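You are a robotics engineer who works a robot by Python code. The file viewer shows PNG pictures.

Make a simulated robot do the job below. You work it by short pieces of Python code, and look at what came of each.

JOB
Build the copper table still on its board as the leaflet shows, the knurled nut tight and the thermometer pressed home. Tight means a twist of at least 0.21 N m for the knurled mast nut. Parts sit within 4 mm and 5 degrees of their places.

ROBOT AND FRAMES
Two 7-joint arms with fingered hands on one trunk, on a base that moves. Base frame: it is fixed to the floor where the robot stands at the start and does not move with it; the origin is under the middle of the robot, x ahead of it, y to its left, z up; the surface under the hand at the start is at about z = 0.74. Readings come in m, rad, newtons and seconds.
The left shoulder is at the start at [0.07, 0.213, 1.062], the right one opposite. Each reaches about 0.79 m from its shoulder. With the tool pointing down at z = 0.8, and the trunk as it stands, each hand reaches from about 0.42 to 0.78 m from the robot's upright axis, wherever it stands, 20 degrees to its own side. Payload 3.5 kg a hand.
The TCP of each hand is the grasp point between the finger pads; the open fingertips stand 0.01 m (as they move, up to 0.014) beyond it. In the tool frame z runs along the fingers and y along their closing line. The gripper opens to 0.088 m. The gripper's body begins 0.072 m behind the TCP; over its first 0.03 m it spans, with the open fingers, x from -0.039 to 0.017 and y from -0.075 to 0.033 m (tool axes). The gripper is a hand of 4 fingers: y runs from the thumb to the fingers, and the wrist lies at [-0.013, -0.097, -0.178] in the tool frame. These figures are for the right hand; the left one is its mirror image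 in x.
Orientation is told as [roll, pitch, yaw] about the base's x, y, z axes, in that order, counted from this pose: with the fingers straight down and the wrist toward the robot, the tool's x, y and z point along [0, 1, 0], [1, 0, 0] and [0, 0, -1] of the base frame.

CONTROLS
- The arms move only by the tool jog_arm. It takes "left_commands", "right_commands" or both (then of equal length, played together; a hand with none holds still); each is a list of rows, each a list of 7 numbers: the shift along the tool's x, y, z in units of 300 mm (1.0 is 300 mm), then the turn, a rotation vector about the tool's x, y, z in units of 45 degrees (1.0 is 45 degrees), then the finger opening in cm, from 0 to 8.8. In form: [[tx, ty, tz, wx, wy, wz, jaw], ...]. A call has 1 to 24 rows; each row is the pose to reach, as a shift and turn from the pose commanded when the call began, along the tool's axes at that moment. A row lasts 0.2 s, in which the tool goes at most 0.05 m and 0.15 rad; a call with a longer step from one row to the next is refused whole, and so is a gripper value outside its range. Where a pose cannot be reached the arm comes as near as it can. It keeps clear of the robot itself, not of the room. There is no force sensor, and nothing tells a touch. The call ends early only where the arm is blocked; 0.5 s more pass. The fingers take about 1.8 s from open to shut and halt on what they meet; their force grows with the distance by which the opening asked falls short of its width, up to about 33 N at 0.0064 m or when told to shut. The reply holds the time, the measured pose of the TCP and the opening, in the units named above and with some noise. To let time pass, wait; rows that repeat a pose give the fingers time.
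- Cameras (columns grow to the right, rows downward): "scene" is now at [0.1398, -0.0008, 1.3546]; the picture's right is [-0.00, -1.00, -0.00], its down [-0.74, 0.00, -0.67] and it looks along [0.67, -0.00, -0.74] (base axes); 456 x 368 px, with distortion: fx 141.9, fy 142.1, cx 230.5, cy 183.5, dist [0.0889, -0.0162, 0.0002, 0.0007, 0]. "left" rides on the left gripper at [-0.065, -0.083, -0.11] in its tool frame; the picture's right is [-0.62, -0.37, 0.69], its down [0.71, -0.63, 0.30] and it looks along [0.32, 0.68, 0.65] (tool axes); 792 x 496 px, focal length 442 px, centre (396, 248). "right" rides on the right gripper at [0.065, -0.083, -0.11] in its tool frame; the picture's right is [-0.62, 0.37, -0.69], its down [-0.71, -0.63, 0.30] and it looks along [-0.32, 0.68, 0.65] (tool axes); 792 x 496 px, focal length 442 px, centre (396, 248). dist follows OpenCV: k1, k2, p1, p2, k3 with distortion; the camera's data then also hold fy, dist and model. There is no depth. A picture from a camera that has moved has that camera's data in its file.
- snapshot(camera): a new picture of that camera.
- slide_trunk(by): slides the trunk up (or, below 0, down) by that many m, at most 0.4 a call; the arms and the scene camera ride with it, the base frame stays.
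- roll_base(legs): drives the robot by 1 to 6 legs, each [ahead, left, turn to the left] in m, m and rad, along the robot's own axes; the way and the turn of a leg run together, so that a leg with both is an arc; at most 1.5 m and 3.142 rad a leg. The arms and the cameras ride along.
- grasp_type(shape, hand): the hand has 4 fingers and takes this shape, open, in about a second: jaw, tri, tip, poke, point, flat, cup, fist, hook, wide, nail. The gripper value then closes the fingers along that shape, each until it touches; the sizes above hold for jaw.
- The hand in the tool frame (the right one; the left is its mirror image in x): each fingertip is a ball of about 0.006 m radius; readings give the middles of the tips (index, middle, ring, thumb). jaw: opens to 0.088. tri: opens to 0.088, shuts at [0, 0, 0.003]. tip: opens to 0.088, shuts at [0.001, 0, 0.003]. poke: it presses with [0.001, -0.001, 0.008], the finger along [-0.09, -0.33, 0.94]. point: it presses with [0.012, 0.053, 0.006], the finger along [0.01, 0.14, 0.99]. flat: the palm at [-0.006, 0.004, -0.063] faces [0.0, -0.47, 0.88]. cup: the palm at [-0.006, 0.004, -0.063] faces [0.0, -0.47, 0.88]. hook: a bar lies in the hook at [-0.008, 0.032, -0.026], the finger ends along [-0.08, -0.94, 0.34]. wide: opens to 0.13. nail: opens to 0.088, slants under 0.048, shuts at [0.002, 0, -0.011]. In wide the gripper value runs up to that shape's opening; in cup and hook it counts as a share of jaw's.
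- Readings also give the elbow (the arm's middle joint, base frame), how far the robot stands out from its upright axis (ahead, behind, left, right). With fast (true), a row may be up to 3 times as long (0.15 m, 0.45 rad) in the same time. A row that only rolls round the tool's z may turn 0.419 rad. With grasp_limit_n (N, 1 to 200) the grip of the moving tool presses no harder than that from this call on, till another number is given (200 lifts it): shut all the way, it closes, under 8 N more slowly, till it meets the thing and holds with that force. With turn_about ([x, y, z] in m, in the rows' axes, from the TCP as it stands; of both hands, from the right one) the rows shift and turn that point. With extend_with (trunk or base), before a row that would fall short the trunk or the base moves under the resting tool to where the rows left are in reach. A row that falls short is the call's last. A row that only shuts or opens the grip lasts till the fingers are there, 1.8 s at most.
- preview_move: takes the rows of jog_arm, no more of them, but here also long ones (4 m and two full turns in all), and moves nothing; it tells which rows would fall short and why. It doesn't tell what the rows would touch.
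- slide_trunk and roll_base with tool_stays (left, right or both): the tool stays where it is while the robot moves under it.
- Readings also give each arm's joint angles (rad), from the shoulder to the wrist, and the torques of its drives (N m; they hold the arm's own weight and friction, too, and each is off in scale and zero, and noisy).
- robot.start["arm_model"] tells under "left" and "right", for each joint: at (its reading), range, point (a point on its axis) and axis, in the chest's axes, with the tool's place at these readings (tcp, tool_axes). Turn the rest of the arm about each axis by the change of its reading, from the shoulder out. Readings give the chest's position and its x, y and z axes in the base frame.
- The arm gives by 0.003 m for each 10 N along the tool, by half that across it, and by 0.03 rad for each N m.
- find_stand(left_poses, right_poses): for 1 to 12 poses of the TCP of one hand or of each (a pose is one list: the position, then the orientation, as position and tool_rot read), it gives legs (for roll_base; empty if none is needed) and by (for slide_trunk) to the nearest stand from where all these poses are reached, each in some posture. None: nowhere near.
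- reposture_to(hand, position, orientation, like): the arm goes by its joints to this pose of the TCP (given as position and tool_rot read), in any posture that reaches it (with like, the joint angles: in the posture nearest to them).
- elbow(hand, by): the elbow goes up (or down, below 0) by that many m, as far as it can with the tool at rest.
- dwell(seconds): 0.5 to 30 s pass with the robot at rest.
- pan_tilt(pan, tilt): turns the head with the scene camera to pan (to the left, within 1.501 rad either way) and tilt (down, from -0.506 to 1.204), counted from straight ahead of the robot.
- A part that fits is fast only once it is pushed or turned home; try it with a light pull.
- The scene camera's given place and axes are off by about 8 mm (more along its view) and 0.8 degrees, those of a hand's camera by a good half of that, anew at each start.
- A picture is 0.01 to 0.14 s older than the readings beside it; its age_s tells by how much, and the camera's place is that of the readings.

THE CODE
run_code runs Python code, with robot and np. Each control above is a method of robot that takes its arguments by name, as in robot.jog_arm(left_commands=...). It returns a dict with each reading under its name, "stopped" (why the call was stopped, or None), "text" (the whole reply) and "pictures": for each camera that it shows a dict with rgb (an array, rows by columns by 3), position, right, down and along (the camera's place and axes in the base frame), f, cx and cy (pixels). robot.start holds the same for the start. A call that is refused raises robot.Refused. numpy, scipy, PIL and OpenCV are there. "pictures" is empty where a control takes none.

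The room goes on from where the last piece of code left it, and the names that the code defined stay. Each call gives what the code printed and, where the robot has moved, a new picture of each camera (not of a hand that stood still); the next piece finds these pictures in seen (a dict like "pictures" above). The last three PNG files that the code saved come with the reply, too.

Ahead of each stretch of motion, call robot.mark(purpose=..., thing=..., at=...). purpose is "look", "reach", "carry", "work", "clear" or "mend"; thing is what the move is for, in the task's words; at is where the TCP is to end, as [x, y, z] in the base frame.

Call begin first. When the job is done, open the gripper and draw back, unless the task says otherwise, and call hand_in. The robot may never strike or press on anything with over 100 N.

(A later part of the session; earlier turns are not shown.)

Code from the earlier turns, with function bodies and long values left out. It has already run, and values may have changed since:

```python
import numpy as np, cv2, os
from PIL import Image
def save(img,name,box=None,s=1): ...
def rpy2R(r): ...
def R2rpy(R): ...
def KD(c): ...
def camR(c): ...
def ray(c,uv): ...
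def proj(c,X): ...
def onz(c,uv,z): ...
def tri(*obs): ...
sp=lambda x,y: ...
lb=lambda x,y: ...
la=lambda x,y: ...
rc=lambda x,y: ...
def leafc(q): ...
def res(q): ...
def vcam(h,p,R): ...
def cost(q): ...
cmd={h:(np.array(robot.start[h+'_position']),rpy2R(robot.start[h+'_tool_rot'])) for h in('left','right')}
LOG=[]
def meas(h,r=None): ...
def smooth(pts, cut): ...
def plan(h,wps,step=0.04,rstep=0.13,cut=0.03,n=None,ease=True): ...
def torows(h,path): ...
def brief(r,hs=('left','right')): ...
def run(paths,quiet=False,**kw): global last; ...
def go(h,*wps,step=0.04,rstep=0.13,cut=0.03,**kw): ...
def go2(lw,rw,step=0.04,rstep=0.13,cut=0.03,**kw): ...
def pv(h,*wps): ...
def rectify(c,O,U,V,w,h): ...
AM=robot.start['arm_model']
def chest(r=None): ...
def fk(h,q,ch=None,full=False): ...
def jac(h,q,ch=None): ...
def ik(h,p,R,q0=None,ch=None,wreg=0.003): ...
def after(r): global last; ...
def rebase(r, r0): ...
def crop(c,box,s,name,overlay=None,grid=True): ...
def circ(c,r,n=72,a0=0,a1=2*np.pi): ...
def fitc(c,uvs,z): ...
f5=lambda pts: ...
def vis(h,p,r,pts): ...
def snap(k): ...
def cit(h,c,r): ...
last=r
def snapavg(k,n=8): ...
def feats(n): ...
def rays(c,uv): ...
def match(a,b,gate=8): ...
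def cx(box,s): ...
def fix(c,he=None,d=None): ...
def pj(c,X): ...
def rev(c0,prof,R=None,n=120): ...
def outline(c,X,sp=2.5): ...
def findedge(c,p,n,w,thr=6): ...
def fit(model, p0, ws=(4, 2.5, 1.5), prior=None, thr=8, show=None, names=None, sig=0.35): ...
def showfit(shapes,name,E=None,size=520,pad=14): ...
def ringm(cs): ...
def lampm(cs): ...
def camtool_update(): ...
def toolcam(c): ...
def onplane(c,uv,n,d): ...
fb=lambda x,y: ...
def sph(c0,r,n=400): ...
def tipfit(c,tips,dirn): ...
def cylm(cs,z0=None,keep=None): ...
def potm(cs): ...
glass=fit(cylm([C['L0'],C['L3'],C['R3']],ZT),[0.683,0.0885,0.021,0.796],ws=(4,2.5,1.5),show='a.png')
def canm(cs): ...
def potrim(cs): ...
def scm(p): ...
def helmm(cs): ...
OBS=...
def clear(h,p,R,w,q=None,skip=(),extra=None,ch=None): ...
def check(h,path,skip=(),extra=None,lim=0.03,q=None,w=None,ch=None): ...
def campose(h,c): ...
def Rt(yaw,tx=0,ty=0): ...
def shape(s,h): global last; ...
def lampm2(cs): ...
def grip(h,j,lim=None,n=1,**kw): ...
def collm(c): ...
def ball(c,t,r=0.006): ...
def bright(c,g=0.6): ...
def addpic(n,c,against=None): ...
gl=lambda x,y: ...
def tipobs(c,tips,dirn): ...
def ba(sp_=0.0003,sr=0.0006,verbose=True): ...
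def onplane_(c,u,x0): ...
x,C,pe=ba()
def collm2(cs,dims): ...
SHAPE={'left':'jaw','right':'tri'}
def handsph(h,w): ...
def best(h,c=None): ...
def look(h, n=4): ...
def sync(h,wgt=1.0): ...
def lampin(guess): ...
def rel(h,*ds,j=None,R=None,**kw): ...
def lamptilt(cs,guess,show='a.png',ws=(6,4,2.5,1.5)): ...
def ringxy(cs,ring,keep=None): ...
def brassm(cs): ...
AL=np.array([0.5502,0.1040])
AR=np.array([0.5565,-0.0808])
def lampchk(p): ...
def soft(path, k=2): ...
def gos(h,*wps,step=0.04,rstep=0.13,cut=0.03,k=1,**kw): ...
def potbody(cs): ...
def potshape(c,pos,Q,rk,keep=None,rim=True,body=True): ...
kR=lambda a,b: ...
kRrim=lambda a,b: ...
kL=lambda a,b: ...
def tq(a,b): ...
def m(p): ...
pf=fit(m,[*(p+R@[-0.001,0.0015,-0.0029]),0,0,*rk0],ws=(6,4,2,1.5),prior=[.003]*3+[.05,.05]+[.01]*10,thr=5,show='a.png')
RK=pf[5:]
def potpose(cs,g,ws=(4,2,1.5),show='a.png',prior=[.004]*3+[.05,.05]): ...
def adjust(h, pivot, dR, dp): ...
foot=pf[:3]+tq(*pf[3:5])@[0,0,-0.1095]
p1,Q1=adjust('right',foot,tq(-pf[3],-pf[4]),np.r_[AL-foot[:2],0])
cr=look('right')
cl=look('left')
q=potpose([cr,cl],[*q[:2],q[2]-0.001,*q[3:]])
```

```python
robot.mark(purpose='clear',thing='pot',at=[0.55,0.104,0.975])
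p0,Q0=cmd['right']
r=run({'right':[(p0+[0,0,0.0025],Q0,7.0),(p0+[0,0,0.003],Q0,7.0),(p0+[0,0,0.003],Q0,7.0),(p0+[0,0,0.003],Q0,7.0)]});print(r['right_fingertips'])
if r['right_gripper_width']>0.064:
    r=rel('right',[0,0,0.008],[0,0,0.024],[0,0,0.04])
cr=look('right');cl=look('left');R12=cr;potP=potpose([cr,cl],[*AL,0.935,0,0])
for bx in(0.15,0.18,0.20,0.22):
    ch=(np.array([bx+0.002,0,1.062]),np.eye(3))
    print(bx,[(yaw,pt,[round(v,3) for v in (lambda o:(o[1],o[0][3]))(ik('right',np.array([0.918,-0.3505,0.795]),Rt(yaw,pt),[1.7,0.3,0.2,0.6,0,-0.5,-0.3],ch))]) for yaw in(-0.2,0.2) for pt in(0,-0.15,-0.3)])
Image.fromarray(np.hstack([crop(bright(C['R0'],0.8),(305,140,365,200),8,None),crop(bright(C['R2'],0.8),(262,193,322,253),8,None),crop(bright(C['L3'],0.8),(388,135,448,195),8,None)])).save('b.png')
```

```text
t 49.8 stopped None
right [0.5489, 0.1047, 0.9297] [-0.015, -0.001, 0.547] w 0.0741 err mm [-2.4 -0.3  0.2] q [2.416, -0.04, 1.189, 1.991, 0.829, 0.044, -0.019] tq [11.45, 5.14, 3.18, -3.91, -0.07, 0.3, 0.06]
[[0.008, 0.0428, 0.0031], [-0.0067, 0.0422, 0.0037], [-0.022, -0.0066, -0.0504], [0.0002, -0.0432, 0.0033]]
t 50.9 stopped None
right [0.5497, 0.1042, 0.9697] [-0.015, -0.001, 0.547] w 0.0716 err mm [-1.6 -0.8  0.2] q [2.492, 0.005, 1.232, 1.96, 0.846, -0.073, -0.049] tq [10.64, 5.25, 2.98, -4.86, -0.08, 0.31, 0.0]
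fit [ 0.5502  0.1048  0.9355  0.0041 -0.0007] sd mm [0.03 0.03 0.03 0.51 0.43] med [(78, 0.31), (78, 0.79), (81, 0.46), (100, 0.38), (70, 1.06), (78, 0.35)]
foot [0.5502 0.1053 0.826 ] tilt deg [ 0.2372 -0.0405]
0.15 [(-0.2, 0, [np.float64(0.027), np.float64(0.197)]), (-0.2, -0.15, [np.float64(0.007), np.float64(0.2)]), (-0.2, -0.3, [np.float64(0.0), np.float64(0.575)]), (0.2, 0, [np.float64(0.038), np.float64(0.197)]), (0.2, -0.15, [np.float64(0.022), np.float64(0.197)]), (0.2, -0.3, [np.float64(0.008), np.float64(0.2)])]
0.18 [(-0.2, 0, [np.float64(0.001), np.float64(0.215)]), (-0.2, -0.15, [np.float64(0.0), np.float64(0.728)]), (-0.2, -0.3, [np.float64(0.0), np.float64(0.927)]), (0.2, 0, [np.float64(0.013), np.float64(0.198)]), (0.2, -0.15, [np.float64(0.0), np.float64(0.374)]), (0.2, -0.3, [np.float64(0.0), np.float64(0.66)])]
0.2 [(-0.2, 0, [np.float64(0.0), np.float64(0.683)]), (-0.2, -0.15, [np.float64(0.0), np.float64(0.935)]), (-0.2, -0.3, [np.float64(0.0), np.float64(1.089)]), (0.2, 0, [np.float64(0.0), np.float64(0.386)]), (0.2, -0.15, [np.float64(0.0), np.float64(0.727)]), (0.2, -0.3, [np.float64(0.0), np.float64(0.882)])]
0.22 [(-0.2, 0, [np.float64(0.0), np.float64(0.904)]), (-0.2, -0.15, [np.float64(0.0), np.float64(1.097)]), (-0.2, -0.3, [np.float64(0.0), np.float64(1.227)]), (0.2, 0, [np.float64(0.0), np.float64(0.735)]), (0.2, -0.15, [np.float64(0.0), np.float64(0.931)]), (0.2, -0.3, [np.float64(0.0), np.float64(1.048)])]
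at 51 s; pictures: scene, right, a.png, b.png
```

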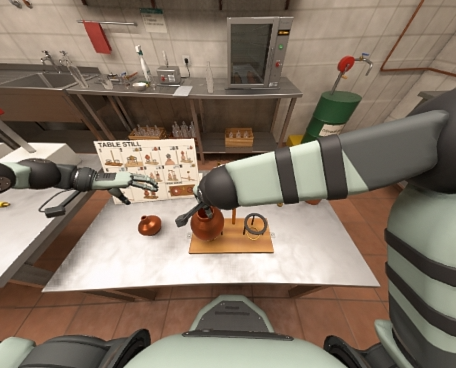

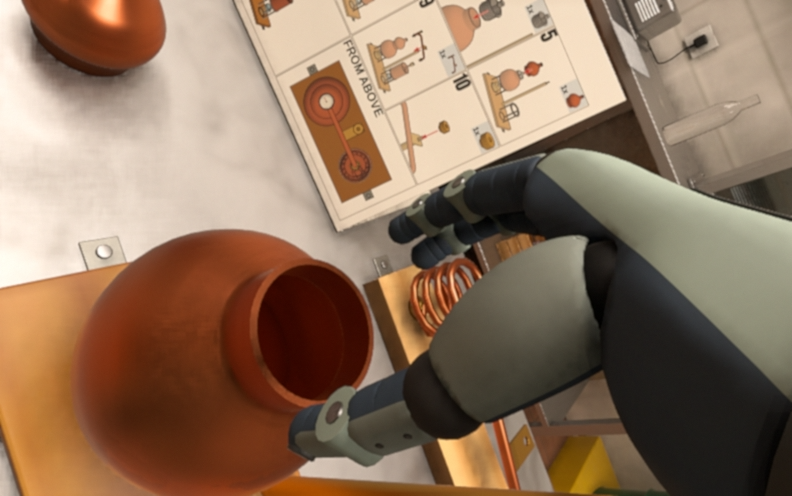

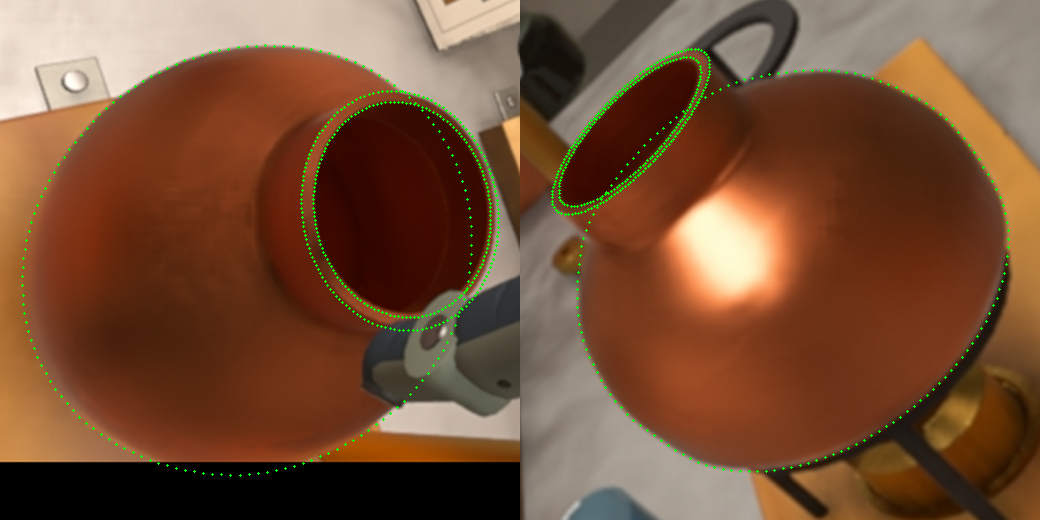

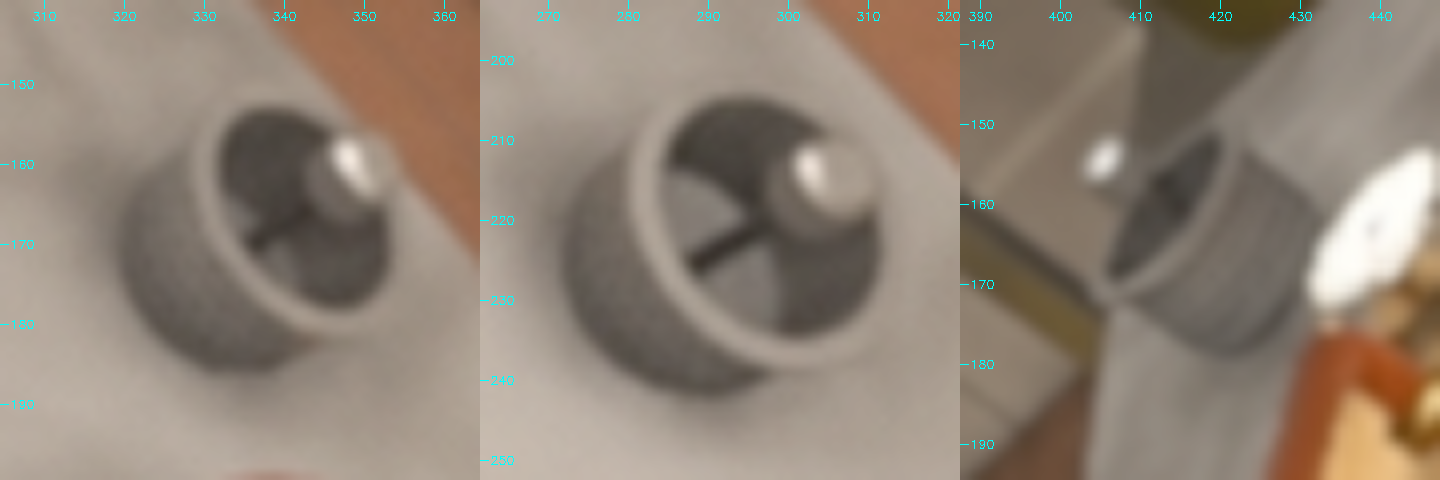

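```python
OBS['pot']=(*AL,0,0.063,0.826,0.905);OBS['potneck']=(*AL,0,0.0295,0.90,0.9355)
Rb=Rt(-0.1)
w=[([0.52,0.05,0.99],Rt(0.55),6),([0.52,-0.09,0.985],Rt(0.45),5),([0.78,-0.31,0.925],Rt(0.0),3),([0.857,-0.3505,0.86],Rb,2.8)]
check('right',plan('right',w),lim=0.05);pv('right',*w)
robot.mark(purpose='reach',thing='basket',at=[0.918,-0.3505,0.796])
r=gos('right',*w)
if not r['stopped']:
    r0=last;r=robot.roll_base(legs=[[0.06,0,0]]);last=r;rebase(r,r0);brief(r);print(r['robot x, y, heading'])
cr=look('right');R13=cr;sync('right',0);print(last['right_fingertips'])
```

```text
rows 18 ik err 0.0001 limit margin 0.08 q end [ 1.78  0.49  0.99  0.65  0.78 -0.25 -1.08] [('mast', 27, 'palm', 2), ('potneck', 31, 'index', 0), ('can', 39, 'thumb', 16)]
every row is in reach
right fingertips at the last pose, as now bent (base frame): [[0.897, -0.347, 0.858], [0.896, -0.362, 0.857], [0.848, -0.372, 0.908], [0.814, -0.347, 0.858]]
t 54.9 stopped None
right [0.8537, -0.3515, 0.8606] [-0.001, -0.002, -0.093] w 0.0301 err mm [-3.3 -1.   0.6] q [1.899, 0.489, 0.698, 0.82, 0.599, -0.319, -0.833] tq [18.69, -1.76, 2.47, -3.95, -0.85, 0.31, 0.04]
t 56.5 stopped None
left [0.6384, 0.3114, 0.9817] [-0.001, -0.347, -1.198] w 0.0878 err mm [ 0.1  0.1 -1. ] q [2.812, 1.41, 0.571, 1.796, 0.869, -0.871, -1.99] tq [7.0, -10.39, 6.62, -1.27, -0.86, -0.21, -0.02]
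right [0.9145, -0.35, 0.8629] [-0.002, -0.002, -0.094] w 0.0301 err mm [-2.1  0.3  1.4] q [1.901, 0.492, 0.698, 0.829, 0.599, -0.312, -0.833] tq [18.71, -1.58, 2.67, -4.24, -0.75, 0.26, 0.05]
[0.2116, 0.0008, 0.005]
sync right [-1.5  0.   1.5] [-2.1 -3.1  5.8]
[[0.0074, 0.0201, 0.0027], [-0.0071, 0.0201, 0.0029], [-0.0205, -0.0054, -0.0474], [0.0004, -0.0212, 0.0021]]
at 57 s; pictures: scene, right, left
```

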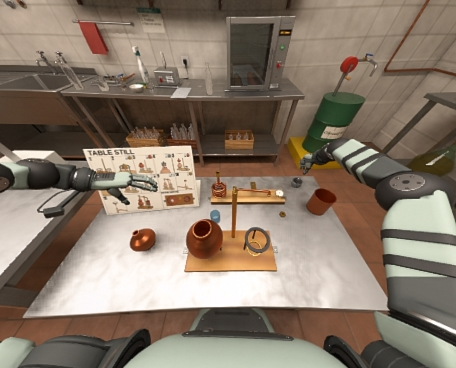

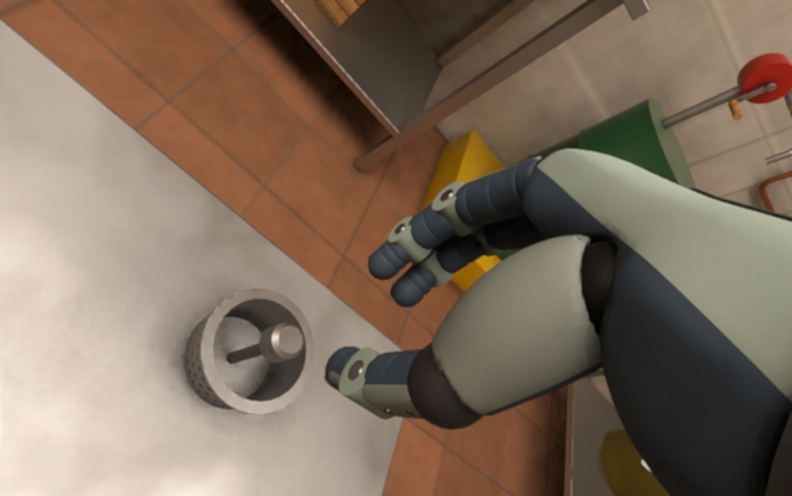

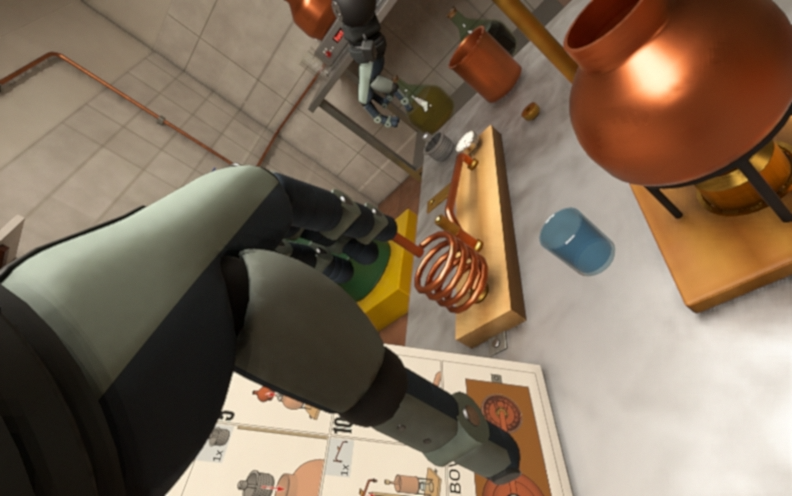

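```python
L13=look('left');ZT=0.7413
crop(R13,(175,275,325,425),7,'b.png')
def baskm(cs):
    def m(p):
        x,y,rb,zr,ro,ri,rk,zk0,zk1=p;o=[]
        for c in cs:
            o+=[(c,rev((x,y),[(ZT,rb),(zr,rb)]),(lambda a,b:b@[-1,0.3]>0.3) if c['hand']=='right' else (lambda a,b:b@[0.7,0.7]>0.2)),(c,circ([x,y,zr],ri),None)]
            if c is R13: o+=[(c,circ([x,y,zr],ro),lambda a,b:b@[-1,0.3]<0.3),(c,rev((x,y),[(zk0,rk),(zk1,rk)]),None)]
        return o
    return m
print(tri((R13,(286,340)),(C['R2'],(306,214.5)),(C['R0'],(349.5,160))))
bk=fit(baskm([R13,C['R2'],C['R0'],L13]),[0.917,-0.351,0.023,0.775,0.028,0.022,0.008,0.787,0.797],ws=(5,3,2,1.5),show='a.png',thr=5,prior=[.005]*9)
```

```text
(array([ 0.9199, -0.3515,  0.7975]), [0.0009, 0.0004, 0.0012])
fit [ 0.9202 -0.3526  0.0226  0.7772  0.0237  0.0237  0.008   0.7798  0.7979] sd mm [0.08 0.07 0.11 0.18 0.03 0.03 0.04 0.35 0.2 ] med [(39, 0.64), (118, 0.11), (71, 0.07), (44, 0.32), (21, 0.72), (35, 0.27), (18, 0.35), (30, 0.18), (9, 0.69), (22, 0.43)]
at 57 s; pictures: b.png, a.png
```

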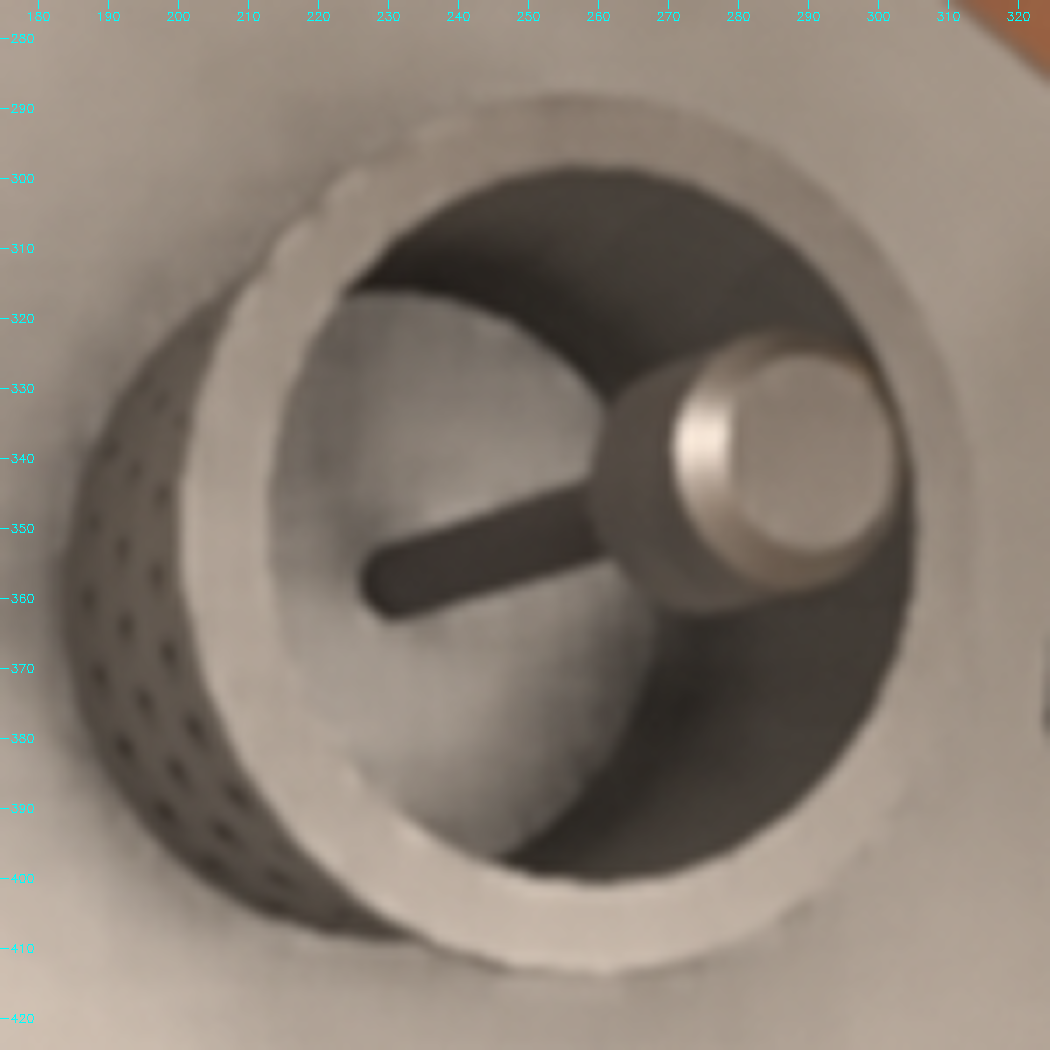

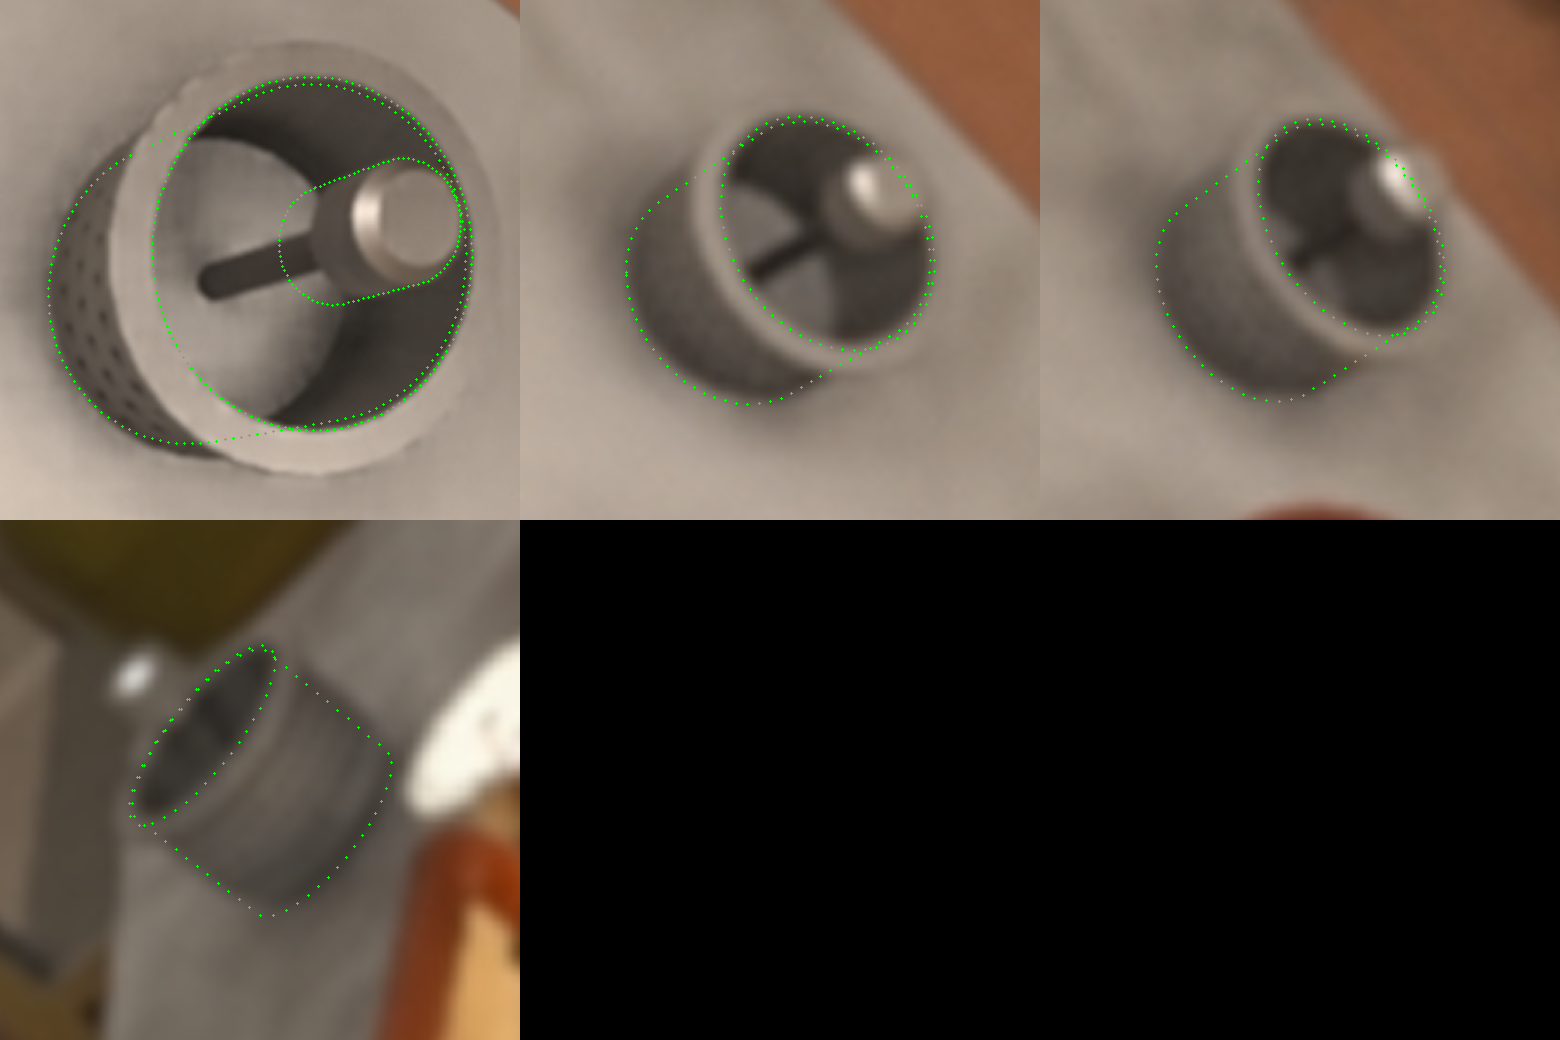

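```python
def baskm(cs):
    def m(p):
        x,y,rb,zr,ro,ri,rk,zk0,zk1,rt,zt,zb=p;o=[]
        for c in cs:
            o+=[(c,rev((x,y),[(zb,rb),(zr,rb)]),(lambda a,b:b@[-1,0.3]>0.35) if c['hand']=='right' else (lambda a,b:b@[0.7,0.7]>0.2)),(c,circ([x,y,zr],ri),None)]
            if c is R13: o+=[(c,circ([x,y,zr],ro),None),(c,rev((x,y),[(zk0,rk),(zk1,rk)]),lambda a,b:b[:,0]<0.6),(c,circ([x,y,zt],rt),None),(c,circ([x,y,zk1],rk),lambda a,b:b[:,0]<-0.3)]
        return o
    return m
bk=fit(baskm([R13,C['R2'],C['R0'],L13]),[0.9202,-0.3526,0.025,0.7772,0.029,0.0237,0.008,0.787,0.7965,0.006,0.799,0.744],ws=(2.5,2,1.5),show='a.png',thr=4,prior=[.005]*12)
```

```text
fit [ 0.9203 -0.3527  0.0248  0.7769  0.029   0.0237  0.0081  0.7877  0.7984  0.0061  0.8007  0.7467] sd mm [0.08 0.07 0.09 0.17 0.03 0.03 0.03 0.21 0.18 0.03 0.17 0.28] med [(48, 0.2), (122, 0.11), (137, 0.12), (37, 0.13), (32, 0.2), (20, 0.12), (16, 0.6), (36, 0.33), (15, 1.0), (30, 0.26), (10, 0.51), (22, 0.4)]
at 57 s; pictures: a.png
```

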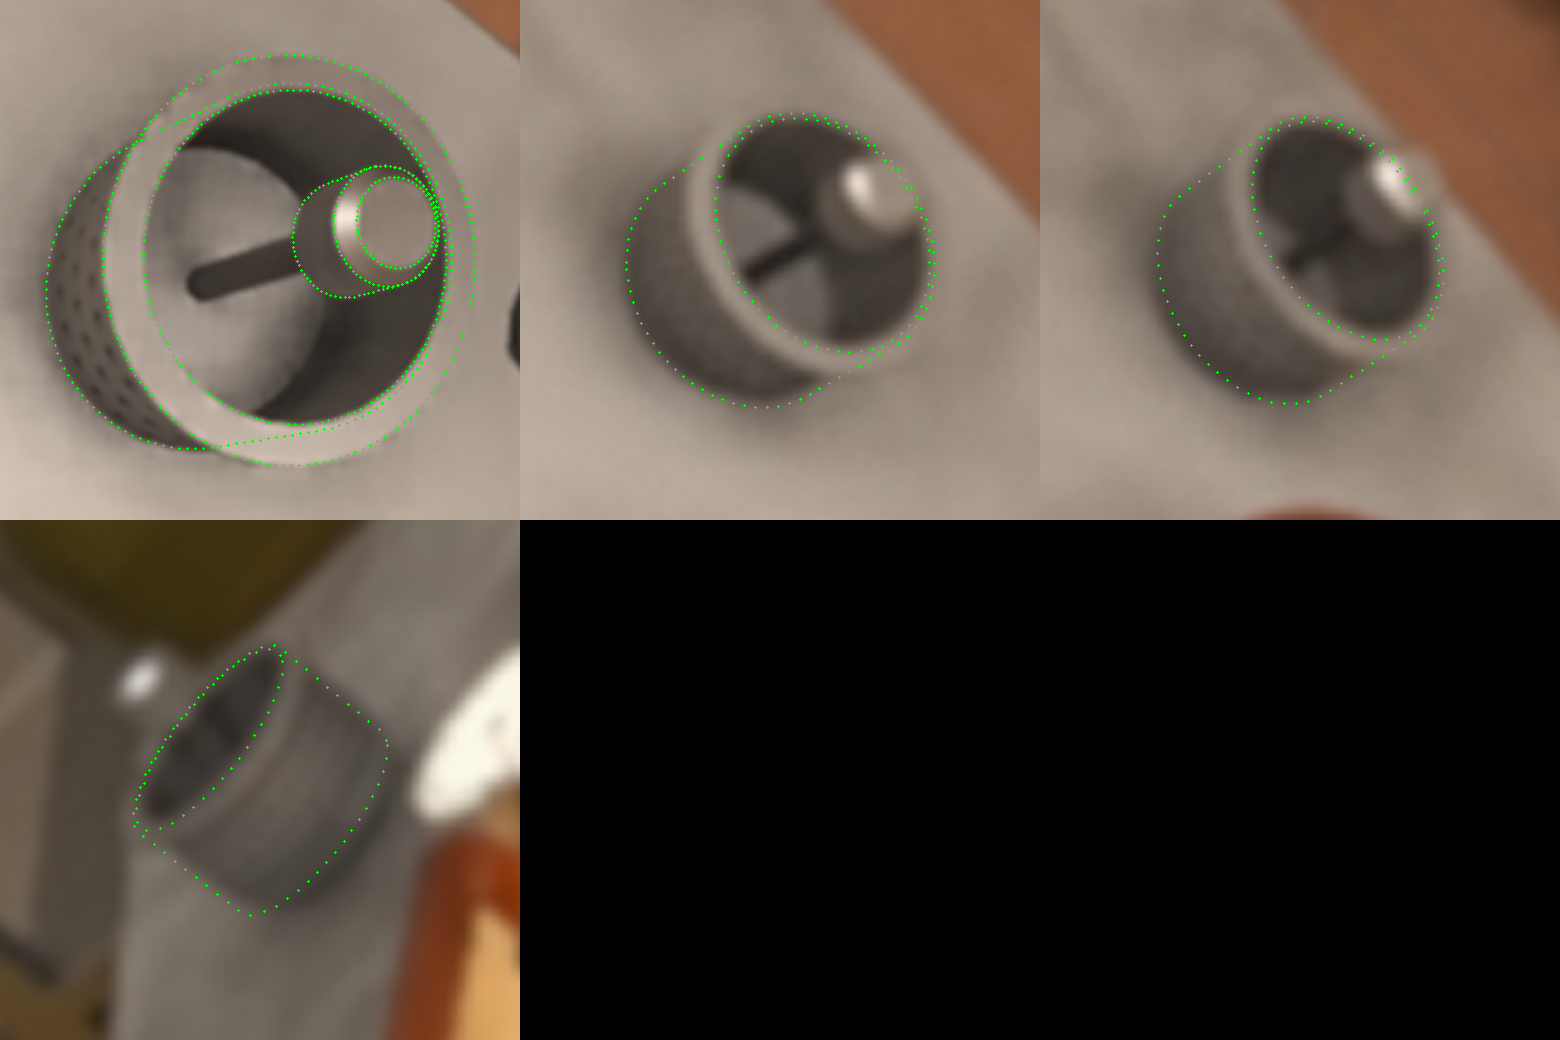

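```python
sync('right',0.6)
pg=np.array([0.9203,-0.3527,0.7962])-Rb@[0,0.0003,0]
r=gos('right',(pg+[0,0,0.025],Rb,2.6),(pg,Rb,2.5),step=0.018,cut=0.005,k=2)
def baskpose(cs,g,tilt=False,ws=(5,3,2,1.5),zp=0.0004,body=False):
    def m(p):
        Q=tq(p[3],p[4]);o=[]
        for c in cs:
            if c['hand']=='right':
                u0=pj(c,p[:3])[0]
                k1=lambda a,b,u0=u0:(a[:,0]<u0[0]-5)&~((a[:,0]>u0[0]-22)&(a[:,1]>u0[1]))
                o+=[(c,rev(p[:3],[(0,bk[4])],Q),k1),(c,rev(p[:3],[(0,bk[5])],Q),k1),(c,rev(p[:3],[(bk[11]-bk[3],bk[2]),(0,bk[2])],Q),lambda a,b:b[:,0]<-0.5),(c,rev(p[:3],[(bk[10]-bk[3],bk[9])],Q),lambda a,b:b[:,1]<0.5)]
            else: o+=[(c,rev(p[:3],[(bk[11]-bk[3],bk[2]),(-0.002,bk[2])],Q),lambda a,b:b@[0.75,0.66]>-0.15),(c,rev(p[:3],[(0,bk[5])],Q),None)]
        return o
    return fit(m,g,ws=ws,prior=[.005,.005,zp]+[.1 if tilt else 1e-4]*2,thr=4,show='a.png')
cr=look('right');q=baskpose([cr],[*bk[:2],bk[3],0,0]);p,R=cr['tcp'];e=R.T@(q[:3]+[0,0,0.016]-p);print('knob mid in tool',e*1e3,r['right_fingertips'])
if abs(e[0])<0.0013 and abs(e[1])<0.002 and 0.001<e[2]<0.005:
    r=grip('right',0,10);cr=look('right');q=baskpose([cr],q,True);p,R=cr['tcp'];print('knob mid in tool',R.T@(q[:3]+[0,0,0.016]-p)*1e3)
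```

```text
sync right [-1.5  0.   1.5] [-2.1 -3.1  5.8]
t 58.2 stopped None
right [0.9206, -0.3511, 0.7959] [-0.002, -0.002, -0.094] w 0.0255 err mm [ 0.6  1.6 -0.3] q [1.731, 0.459, 0.691, 0.721, 0.482, -0.293, -0.808] tq [18.77, -0.66, 2.19, -4.09, -0.82, 0.32, 0.06]
fit [ 0.9203 -0.3523  0.7763  0.      0.    ] sd mm [0.05 0.04 0.09 0.1  0.1 ] med [(65, 0.21), (66, 0.14), (41, 0.92), (29, 0.25)]
knob mid in tool [-0.9692 -0.4594  3.7124] [[0.0074, 0.0193, 0.0034], [-0.0077, 0.0173, 0.0029], [-0.0205, -0.0054, -0.0474], [-0.0006, -0.0197, 0.0034]]
t 59.9 stopped None
right [0.9205, -0.3513, 0.7958] [-0.002, -0.002, -0.094] w 0.0103 err mm [ 0.5  1.4 -0.4] q [1.731, 0.459, 0.693, 0.721, 0.482, -0.293, -0.808] tq [18.98, -0.72, 2.21, -4.53, -0.82, 0.26, 0.05]
[[0.0085, 0.0113, 0.0035], [-0.008, 0.011, 0.0032], [-0.0206, -0.0063, -0.0505], [-0.0002, -0.0102, 0.002]]
fit [ 0.9231 -0.3522  0.7761  0.0168  0.0282] sd mm [0.06 0.04 0.1  1.41 1.49] med [(64, 0.2), (63, 0.15), (42, 0.76), (29, 0.25)]
knob mid in tool [-0.3205  2.4689  3.7836]
at 60 s; pictures: scene, right, a.png
```

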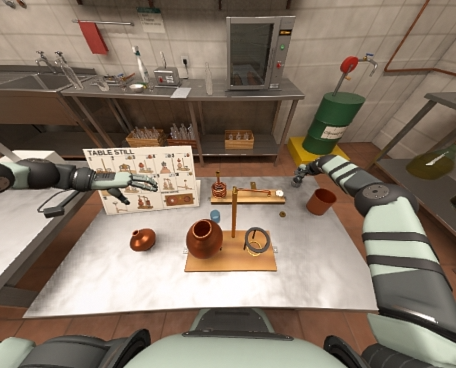

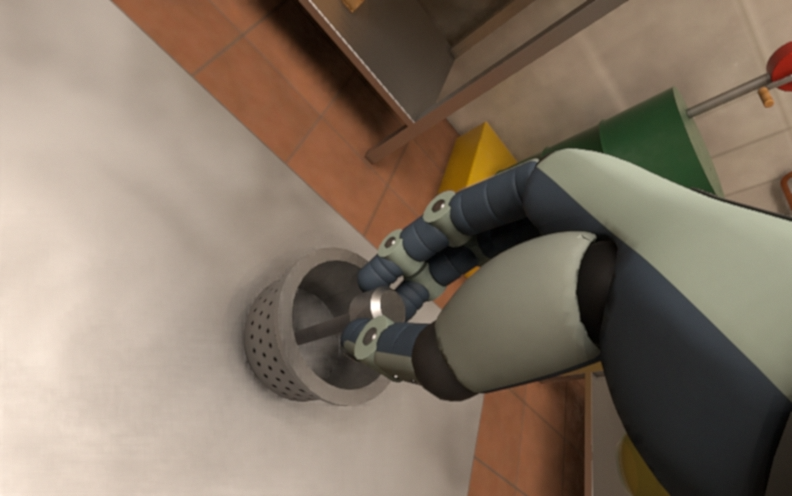

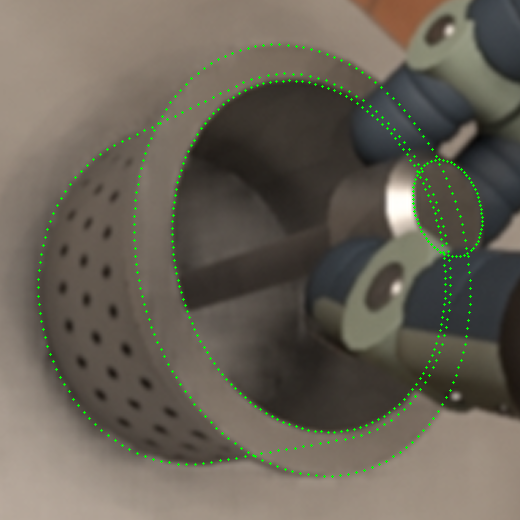

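```python
def intool(c,p,R):
    o=dict(c);o.pop('_M',None);o.update(position=R.T@(c['position']-p),right=R.T@c['right'],down=R.T@c['down'],along=R.T@c['along']);return o
def lastpic(h,t): return [c for k,c,r in LOG if k==h and r.get('t')==t and 'hand' in c][-1]
tiles=[]
VIEW={}
for t in(27.9,33.1,47.9,50.9):
    a=lastpic('right',t);b=lastpic('left',t);r_=a['r'];p,R=campose('right',a);p=0.6*p+0.4*np.array(r_['right_position'])
    VIEW[t]=Lt=intool(fix(b),p,R);tips=np.array(r_['right_fingertips']);u=pj(Lt,[0,0.005,-0.025])[0].astype(int)
    box=(u[0]-75,max(u[1]-70,0),u[0]+75,max(u[1]-70,0)+140);print(t,box,r_['right_gripper_width'],tips[[0,1,3]].tolist())
    tiles.append(crop(bright(Lt,0.7),box,5,None,[(x,(255,0,0)) for x in tips]))
Image.fromarray(np.vstack([np.hstack(tiles[:2]),np.hstack(tiles[2:])])).save('a.png')
```

```text
27.9 (np.int64(469), np.int64(45), np.int64(619), np.int64(185)) 0.0066 [[0.0066, 0.0089, 0.0036], [-0.0082, 0.0089, 0.0024], [0.0001, -0.0111, 0.0029]]
33.1 (np.int64(494), np.int64(65), np.int64(644), np.int64(205)) 0.024 [[0.0066, 0.0175, 0.0031], [-0.0064, 0.0184, 0.0028], [-0.0001, -0.0176, 0.0016]]
47.9 (np.int64(425), 0, np.int64(575), 140) 0.044 [[0.0082, 0.0312, 0.0034], [-0.0068, 0.0317, 0.0038], [0.0001, -0.0304, 0.0031]]
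50.9 (np.int64(382), 0, np.int64(532), 140) 0.0716 [[0.0077, 0.0407, 0.0028], [-0.0067, 0.041, 0.0038], [0.0001, -0.0416, 0.0032]]
at 60 s; pictures: a.png
```

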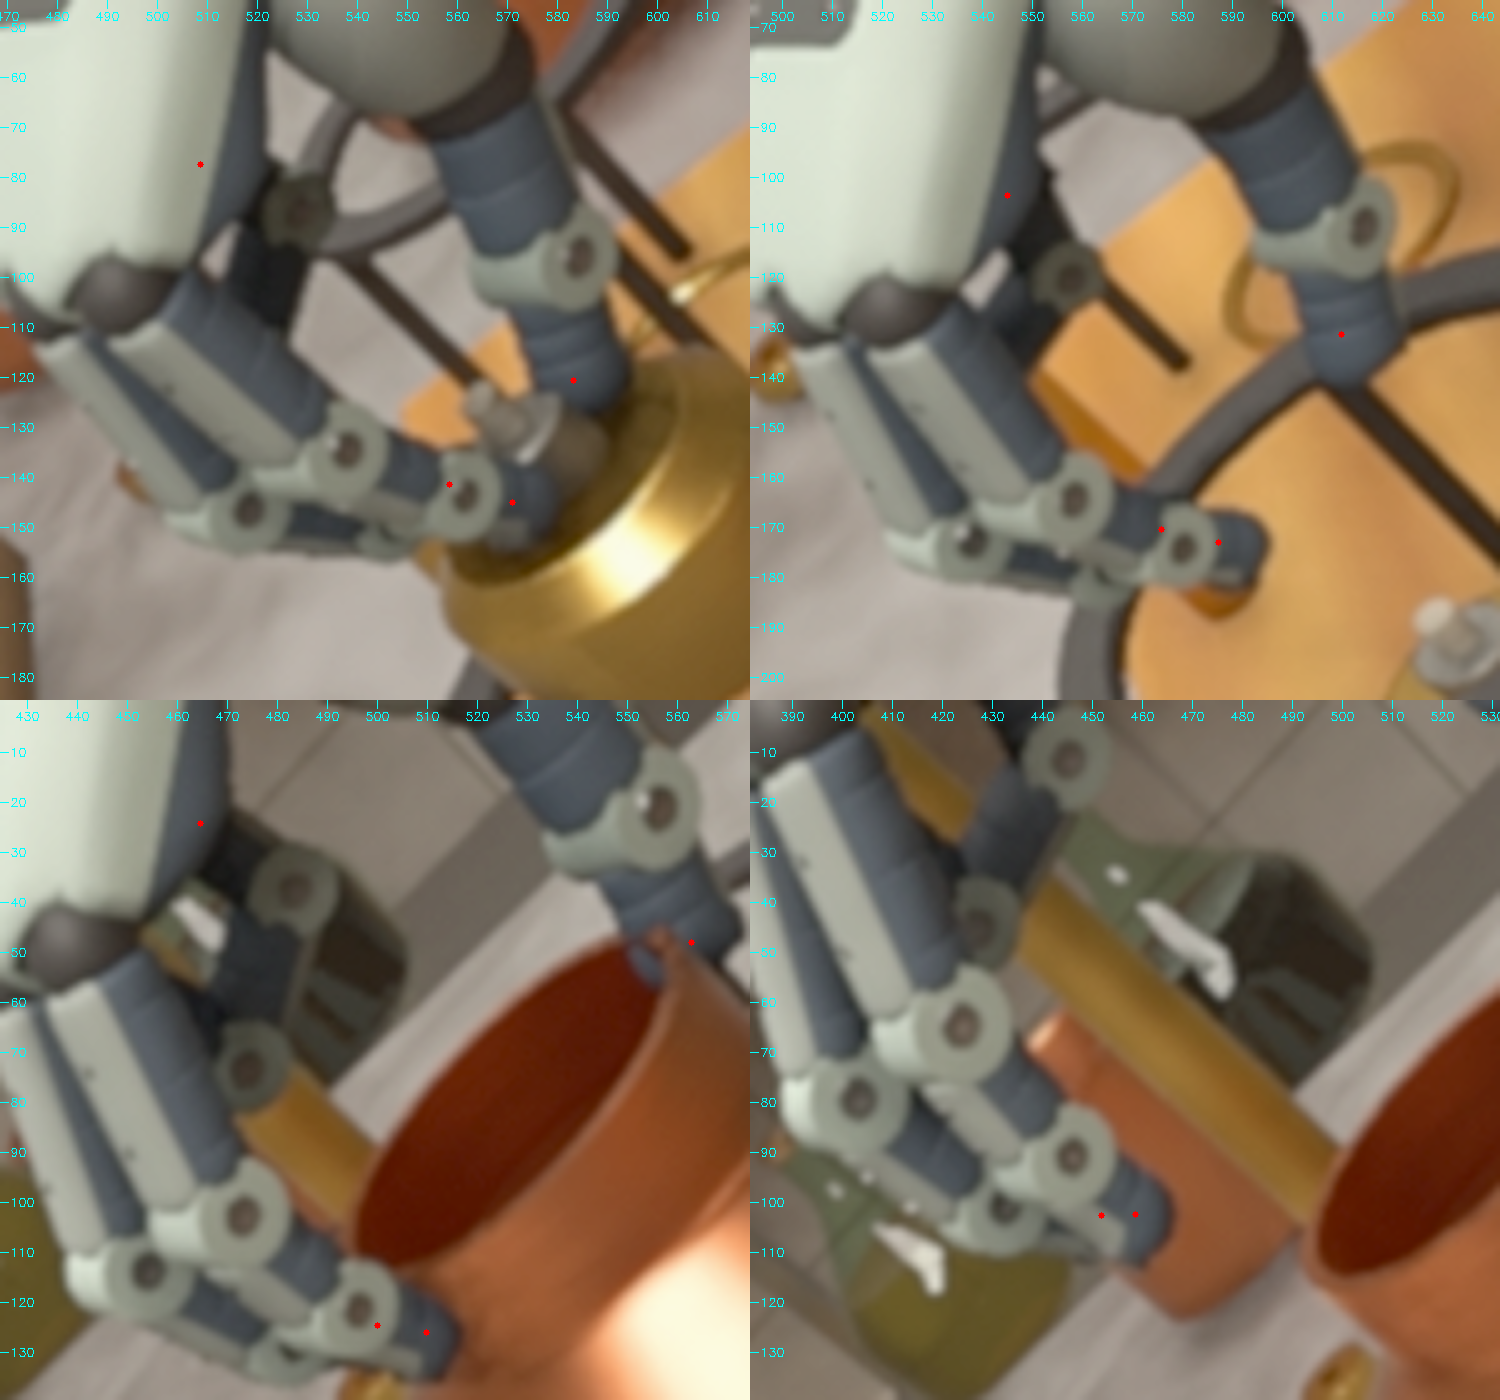

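```python
D={27.9:((469,45),(0,0),dict(iP=(347,452),iD=(467,494),mP=(249,511),mD=(383,543),tI=(579,257),rD=(298,207))),
33.1:((494,65),(750,0),dict(iP=(1073,499),iD=(1183,549),mP=(971,541),mD=(1103,585),tI=(1363,227),rD=(1070,276))),
47.9:((425,0),(0,700),dict(iP=(243,1216),iD=(358,1309),mP=(148,1273),mD=(290,1355),tI=(660,806),rD=(294,888),rP=(247,1069))),
50.9:((382,0),(750,700),dict(iP=(961,1027),iD=(1072,1157),mP=(859,1099),mD=(1005,1210),rD=(1068,760),rP=(977,927)))}
XP=dict(iP=0.016,iD=0.0145,mP=-0.002,mD=-0.0015,tI=0.0075,rD=-0.016,rP=-0.02)
for t,(b,o,pts) in D.items():
    f_=cx(b,5);print(t,{k:(onplane(VIEW[t],f_(u[0]-o[0],u[1]-o[1]),[1,0,0],XP[k])[1:]*1e3).round(1).tolist() for k,u in pts.items()})
```

```text
27.9 {'iP': [21.6, -27.9], 'iD': [14.5, -8.0], 'mP': [32.2, -24.8], 'mD': [23.1, -4.2], 'tI': [-20.4, -13.2], 'rD': [-6.7, -41.3]}
33.1 {'iP': [29.0, -27.3], 'iD': [23.5, -6.6], 'mP': [39.0, -25.0], 'mD': [31.3, -2.3], 'tI': [-26.8, -12.4], 'rD': [-1.7, -31.6]}
47.9 {'iP': [37.5, -30.6], 'iD': [36.2, -9.4], 'mP': [47.6, -30.0], 'mD': [43.5, -6.3], 'tI': [-35.5, -15.3], 'rD': [-4.8, -41.0], 'rP': [15.3, -29.8]}
50.9 {'iP': [39.3, -31.8], 'iD': [41.8, -10.6], 'mP': [50.8, -33.1], 'mD': [49.5, -9.0], 'rD': [-0.7, -33.5], 'rP': [21.4, -29.8]}
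at 60 s; pictures: none, as the robot has not moved
```

```python
TY=[0.009,0.0178,0.0313,0.041,0.05]
JI=np.array([[21.6,-27.9,14.5,-8],[29,-27.3,23.5,-6.6],[37.5,-30.6,36.2,-9.4],[39.3,-31.8,41.8,-10.6],[38,-31.5,45,-13]])/1e3
JM=np.array([[32,-24.8,23,-4.2],[38.5,-25,31,-2.3],[47,-30,43,-6.3],[50,-33.1,49,-9],[50,-34,54,-11]])/1e3
def handsph(h,w):
    ts=[w/2+0.006]*3 if np.isscalar(w) else list(w);S=[]
    def seg(a,b,ra,rb,n,nm):
        for s in np.linspace(0,1,n): S.append((*(np.array(a)*(1-s)+np.array(b)*s),ra*(1-s)+rb*s,nm))
    tri_=SHAPE[h] in('tri','tip')
    for x,xk,z,nm,J,t in((0.0074 if tri_ else 0.005,0.008,0.003,'index',JI,ts[0]),(-0.0074 if tri_ else -0.009,-0.011,0.003,'middle',JM,ts[1]),(-0.023,-0.029,0,'ring',JI,ts[1])):
        j=[np.interp(t,TY,J[:,k]) for k in range(4)];tip=(x,t,z);pp=((x+xk)/2,j[0],j[1]);dip=(x,j[2],j[3]);mcp=(xk,0.027 if nm=='middle' else 0.022,-0.064)
        if (tri_ and nm=='ring') or (SHAPE[h]=='tip' and nm=='middle'): pp=(xk+0.003,0.019,-0.03);dip=(xk+0.005,-0.002,-0.034);tip=(xk+0.008,-0.006,-0.047)
        seg(tip,dip,.006,.0068,4,nm);seg(dip,pp,.0068,.0075,4,nm);seg(pp,mcp,.0075,.010,5,nm)
        seg(mcp,(xk*0.6-0.005,-0.04,-0.11),.011,.018,5,'palm')
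    t=ts[2];ip=(0,-np.interp(t,[0.011,0.0176,0.0304,0.05],[0.0204,0.0268,0.0355,0.043]),-0.014)
    seg((0,-t,0.0025),ip,.0063,.0075,4,'thumb');seg(ip,(0.001,-0.031-0.15*max(t-0.016,0),-0.041),.0075,.009,5,'thumb');seg(S[-1][:3],(-0.003,-0.026,-0.08),.011,.017,4,'thenar')
    seg((-0.0126,-0.06,-0.128),(-0.0126,-0.097,-0.178),.034,.042,3,'wrist')
    seg((0.068,-0.09,-0.117),(0.068,-0.09,-0.117),.03,.03,1,'cam');seg((0.068,-0.09,-0.117),(0.01,-0.065,-0.13),.012,.012,4,'cam')
    A=np.array([s[:4] for s in S]);
    if h=='left': A[:,0]*=-1
    return A,[s[4] for s in S]
def Rside(h,az,al):
    z=np.array([np.cos(az)*np.cos(al),np.sin(az)*np.cos(al),-np.sin(al)]);up=np.array([np.cos(az)*np.sin(al),np.sin(az)*np.sin(al),np.cos(al)])
    x=up if h=='right' else -up;return np.array([x,np.cross(z,x),z]).T
def legfit(cs,g):
    m=lambda p:[(c,rev(p[:2],[(0.760,p[2]),(0.83,p[2])],n=24),lambda a,b,c=c:np.abs(b@(lambda v:v/np.linalg.norm(v))(pj(c,[*p[:2],0.8])[0]-pj(c,[*p[:2],0.78])[0]))<0.3) for c in cs]
    return fit(m,[*g,0.003],ws=(4,2,1.5),thr=15)
l1=legfit([C['R3'],C['L3']],[0.5966,-0.0799]);l2=legfit([C['R3'],C['L3'],C['R0']],[0.5544,-0.1216]);l3_=legfit([C['R3'],C['L3']],[0.552,-0.040])
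for k,l in(('legR1',l1),('legR2',l2),('legR3',l3_)): OBS[k]=(l[0],l[1],0,0.003,0.757,0.847);print(k,(l[:2]-AR)*1e3)
OBS['ringR']=(*AR,0.034,0.0445,0.8455,0.85)
def glasspose(h,g,z0,az,al,dl,hh,lat=0):
    R=Rside(h,az,al);f=np.array([np.cos(az),np.sin(az),0]);p=np.array([g[0],g[1],z0+hh])-dl*f-R@[0,lat,0.003]
    sg=1 if h=='right' else -1;ts=[np.sqrt(0.0272**2-(dl-x*np.sin(al))**2) for x in(0.0074,-0.0074,0)];return p,R,np.array(ts)
for h in('right',):
  for al in(0.35,0.55):
    for dl in(0.004,0.007,0.010):
        row=[]
        for az in(-0.1,0.034,0.15,0.3):
            p,R,ts=glasspose(h,AR,0.757,az,al,dl,0.033);o=clear(h,p,R,ts+0.002)
            row.append((az,round(o['legR2'][0]*1e3,1),o['legR2'][1][0],round(o['legR3'][0]*1e3,1),round(o['ringR'][0]*1e3),round(o['board'][0]*1e3),round(o['pot'][0]*1e3)))
        print(h,al,dl,row)
```

```text
fit [ 0.5968 -0.079   0.0029] sd mm [0.05 0.16 0.05] med [(19, 0.47), (44, 0.07)]
fit [ 0.5546 -0.1208  0.0031] sd mm [0.04 0.07 0.03] med [(42, 0.08), (36, 0.14), (23, 0.06)]
fit [ 0.5517 -0.0407  0.003 ] sd mm [0.03 0.17 0.03] med [(45, 0.04), (41, 0.05)]
legR1 [40.2607  1.7894]
legR2 [ -1.9329 -40.05  ]
legR3 [-4.7922 40.1024]
right 0.35 0.004 [(-0.1, np.float64(2.4), 'i', np.float64(-1.0), 23, 12, 23), (0.034, np.float64(-0.3), 'm', np.float64(1.6), 23, 12, 40), (0.15, np.float64(-4.7), 'm', np.float64(3.5), 23, 12, 55), (0.3, np.float64(-7.3), 'm', np.float64(6.7), 23, 12, 74)]
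right 0.35 0.007 [(-0.1, np.float64(4.0), 'i', np.float64(0.3), 25, 12, 25), (0.034, np.float64(1.4), 'i', np.float64(3.3), 25, 12, 42), (0.15, np.float64(-1.8), 'm', np.float64(5.6), 25, 12, 57), (0.3, np.float64(-7.2), 'm', np.float64(9.4), 25, 12, 77)]
right 0.35 0.01 [(-0.1, np.float64(6.2), 'i', np.float64(2.5), 27, 12, 26), (0.034, np.float64(3.5), 'i', np.float64(5.4), 27, 12, 44), (0.15, np.float64(0.7), 'i', np.float64(8.3), 27, 12, 60), (0.3, np.float64(-4.5), 'm', np.float64(12.4), 27, 12, 79)]
right 0.55 0.004 [(-0.1, np.float64(1.5), 'i', np.float64(-1.6), 10, 21, 11), (0.034, np.float64(-1.3), 'i', np.float64(1.4), 10, 21, 26), (0.15, np.float64(-4.2), 'i', np.float64(3.5), 10, 21, 39), (0.3, np.float64(-7.6), 'm', np.float64(6.6), 10, 21, 56)]
right 0.55 0.007 [(-0.1, np.float64(3.2), 'i', np.float64(0.1), 13, 21, 13), (0.034, np.float64(0.5), 'i', np.float64(3.3), 13, 21, 27), (0.15, np.float64(-2.3), 'i', np.float64(5.6), 13, 21, 41), (0.3, np.float64(-6.4), 'm', np.float64(9.3), 13, 21, 58)]
right 0.55 0.01 [(-0.1, np.float64(5.2), 'i', np.float64(2.2), 15, 21, 14), (0.034, np.float64(2.3), 'i', np.float64(5.4), 15, 21, 29), (0.15, np.float64(-0.6), 'i', np.float64(8.2), 15, 21, 43), (0.3, np.float64(-5.0), 'i', np.float64(12.3), 15, 21, 61)]
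at 60 s; pictures: none, as the robot has not moved
```

```python
glass=fit(cylm([C['L0'],C['L3'],C['R3'],C['R4'],L13],ZT),glass,ws=(3,2,1.5))
OBS['glass']=(*glass[:2],0,0.0225,ZT,0.7975);del OBS['basket']
def ikbest(h,p,R,ch,n=8,skip=('glass',),w=0.05):
    lo,hi=np.array(AM[h]['range']).T;rng=np.random.default_rng(1);out=[]
    for i in range(n):
        q0=np.array([rng.uniform(0.5,2.6),rng.uniform(0,1.4),rng.uniform(-1,1),rng.uniform(1,2.2),rng.uniform(-.8,.8),rng.uniform(-1,1),rng.uniform(-2,2)])
        q,e,m=ik(h,p,R,q0,ch)
        if e<0.001:
            o=clear(h,p,R,w,q,skip,ch=ch);o={k:v for k,v in o.items() if v[1] in('arm','wrist','cam')};k=min(o,key=lambda k:o[k][0]) if o else None
            el=fk(h,q,ch,True)[2][3];out.append((min(m,0.5),q,(k,round(o[k][0]*1e3),o[k][1]) if k else None,el))
    return sorted(out,key=lambda a:-a[0])
for bx in(0.0,0.06,0.12):
    ch=(np.array([bx+0.002,0,1.062]),np.eye(3))
    for h,g,z0,az in(('right',AR,0.757,0.0),('left',AR,0.757,0.07),('right',glass,ZT,2.15),('left',glass,ZT,-2.0)):
        p,R,ts=glasspose(h,g,z0,az,0.5,0.0065,0.033);o=ikbest(h,p,R,ch,6)
        print(bx,h,az,len(o),[(round(a,2),q.round(2).tolist(),c,el.round(2).tolist()) for a,q,c,el in o[:2]])
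```

```text
fit [0.6828 0.0883 0.022  0.7966] sd mm [0.03 0.05 0.03 0.05] med [(63, 0.36), (80, 0.5), (73, 0.4), (147, 0.87), (83, 1.44)]
0.0 right 0.0 0 []
0.0 left 0.07 6 [(np.float64(0.02), [1.03, -0.35, 1.55, 0.93, -0.01, 1.99, 0.05], ('can', 293, 'cam'), [0.3, 0.08, 0.93]), (np.float64(0.02), [1.03, -0.35, 1.56, 0.93, -0.01, 1.99, 0.05], ('can', 293, 'cam'), [0.3, 0.08, 0.92])]
0.0 right 2.15 0 []
0.0 left -2.0 0 []
0.06 right 0.0 0 []
0.06 left 0.07 0 []
0.06 right 2.15 0 []
0.06 left -2.0 4 [(0.5, [1.27, 0.39, 1.33, 0.56, 0.11, -1.01, -0.71], ('helmtop', 28, 'arm'), [0.4, 0.3, 0.97]), (np.float64(0.46), [1.27, 0.36, 1.1, 0.5, -0.35, -1.03, -0.31], ('helmtop', 9, 'arm'), [0.4, 0.29, 0.96])]
0.12 right 0.0 0 []
0.12 left 0.07 0 []
0.12 right 2.15 4 [(0.5, [1.28, 0.23, 1.35, 0.86, 0.16, -0.69, -0.72], ('mast', 23, 'cam'), [0.47, -0.25, 0.97]), (0.5, [1.39, 0.11, 0.72, 0.75, -0.61, -0.63, -0.03], ('mast', 23, 'cam'), [0.48, -0.23, 0.99])]
0.12 left -2.0 4 [(0.5, [1.28, 0.69, 1.36, 1.14, 0.14, -0.73, -0.76], ('helmtop', 20, 'arm'), [0.42, 0.38, 0.99]), (0.5, [1.5, 0.52, 0.6, 1.03, -0.74, -0.63, -0.11], ('helmtop', -1, 'arm'), [0.45, 0.35, 1.02])]
at 60 s; pictures: none, as the robot has not moved
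```

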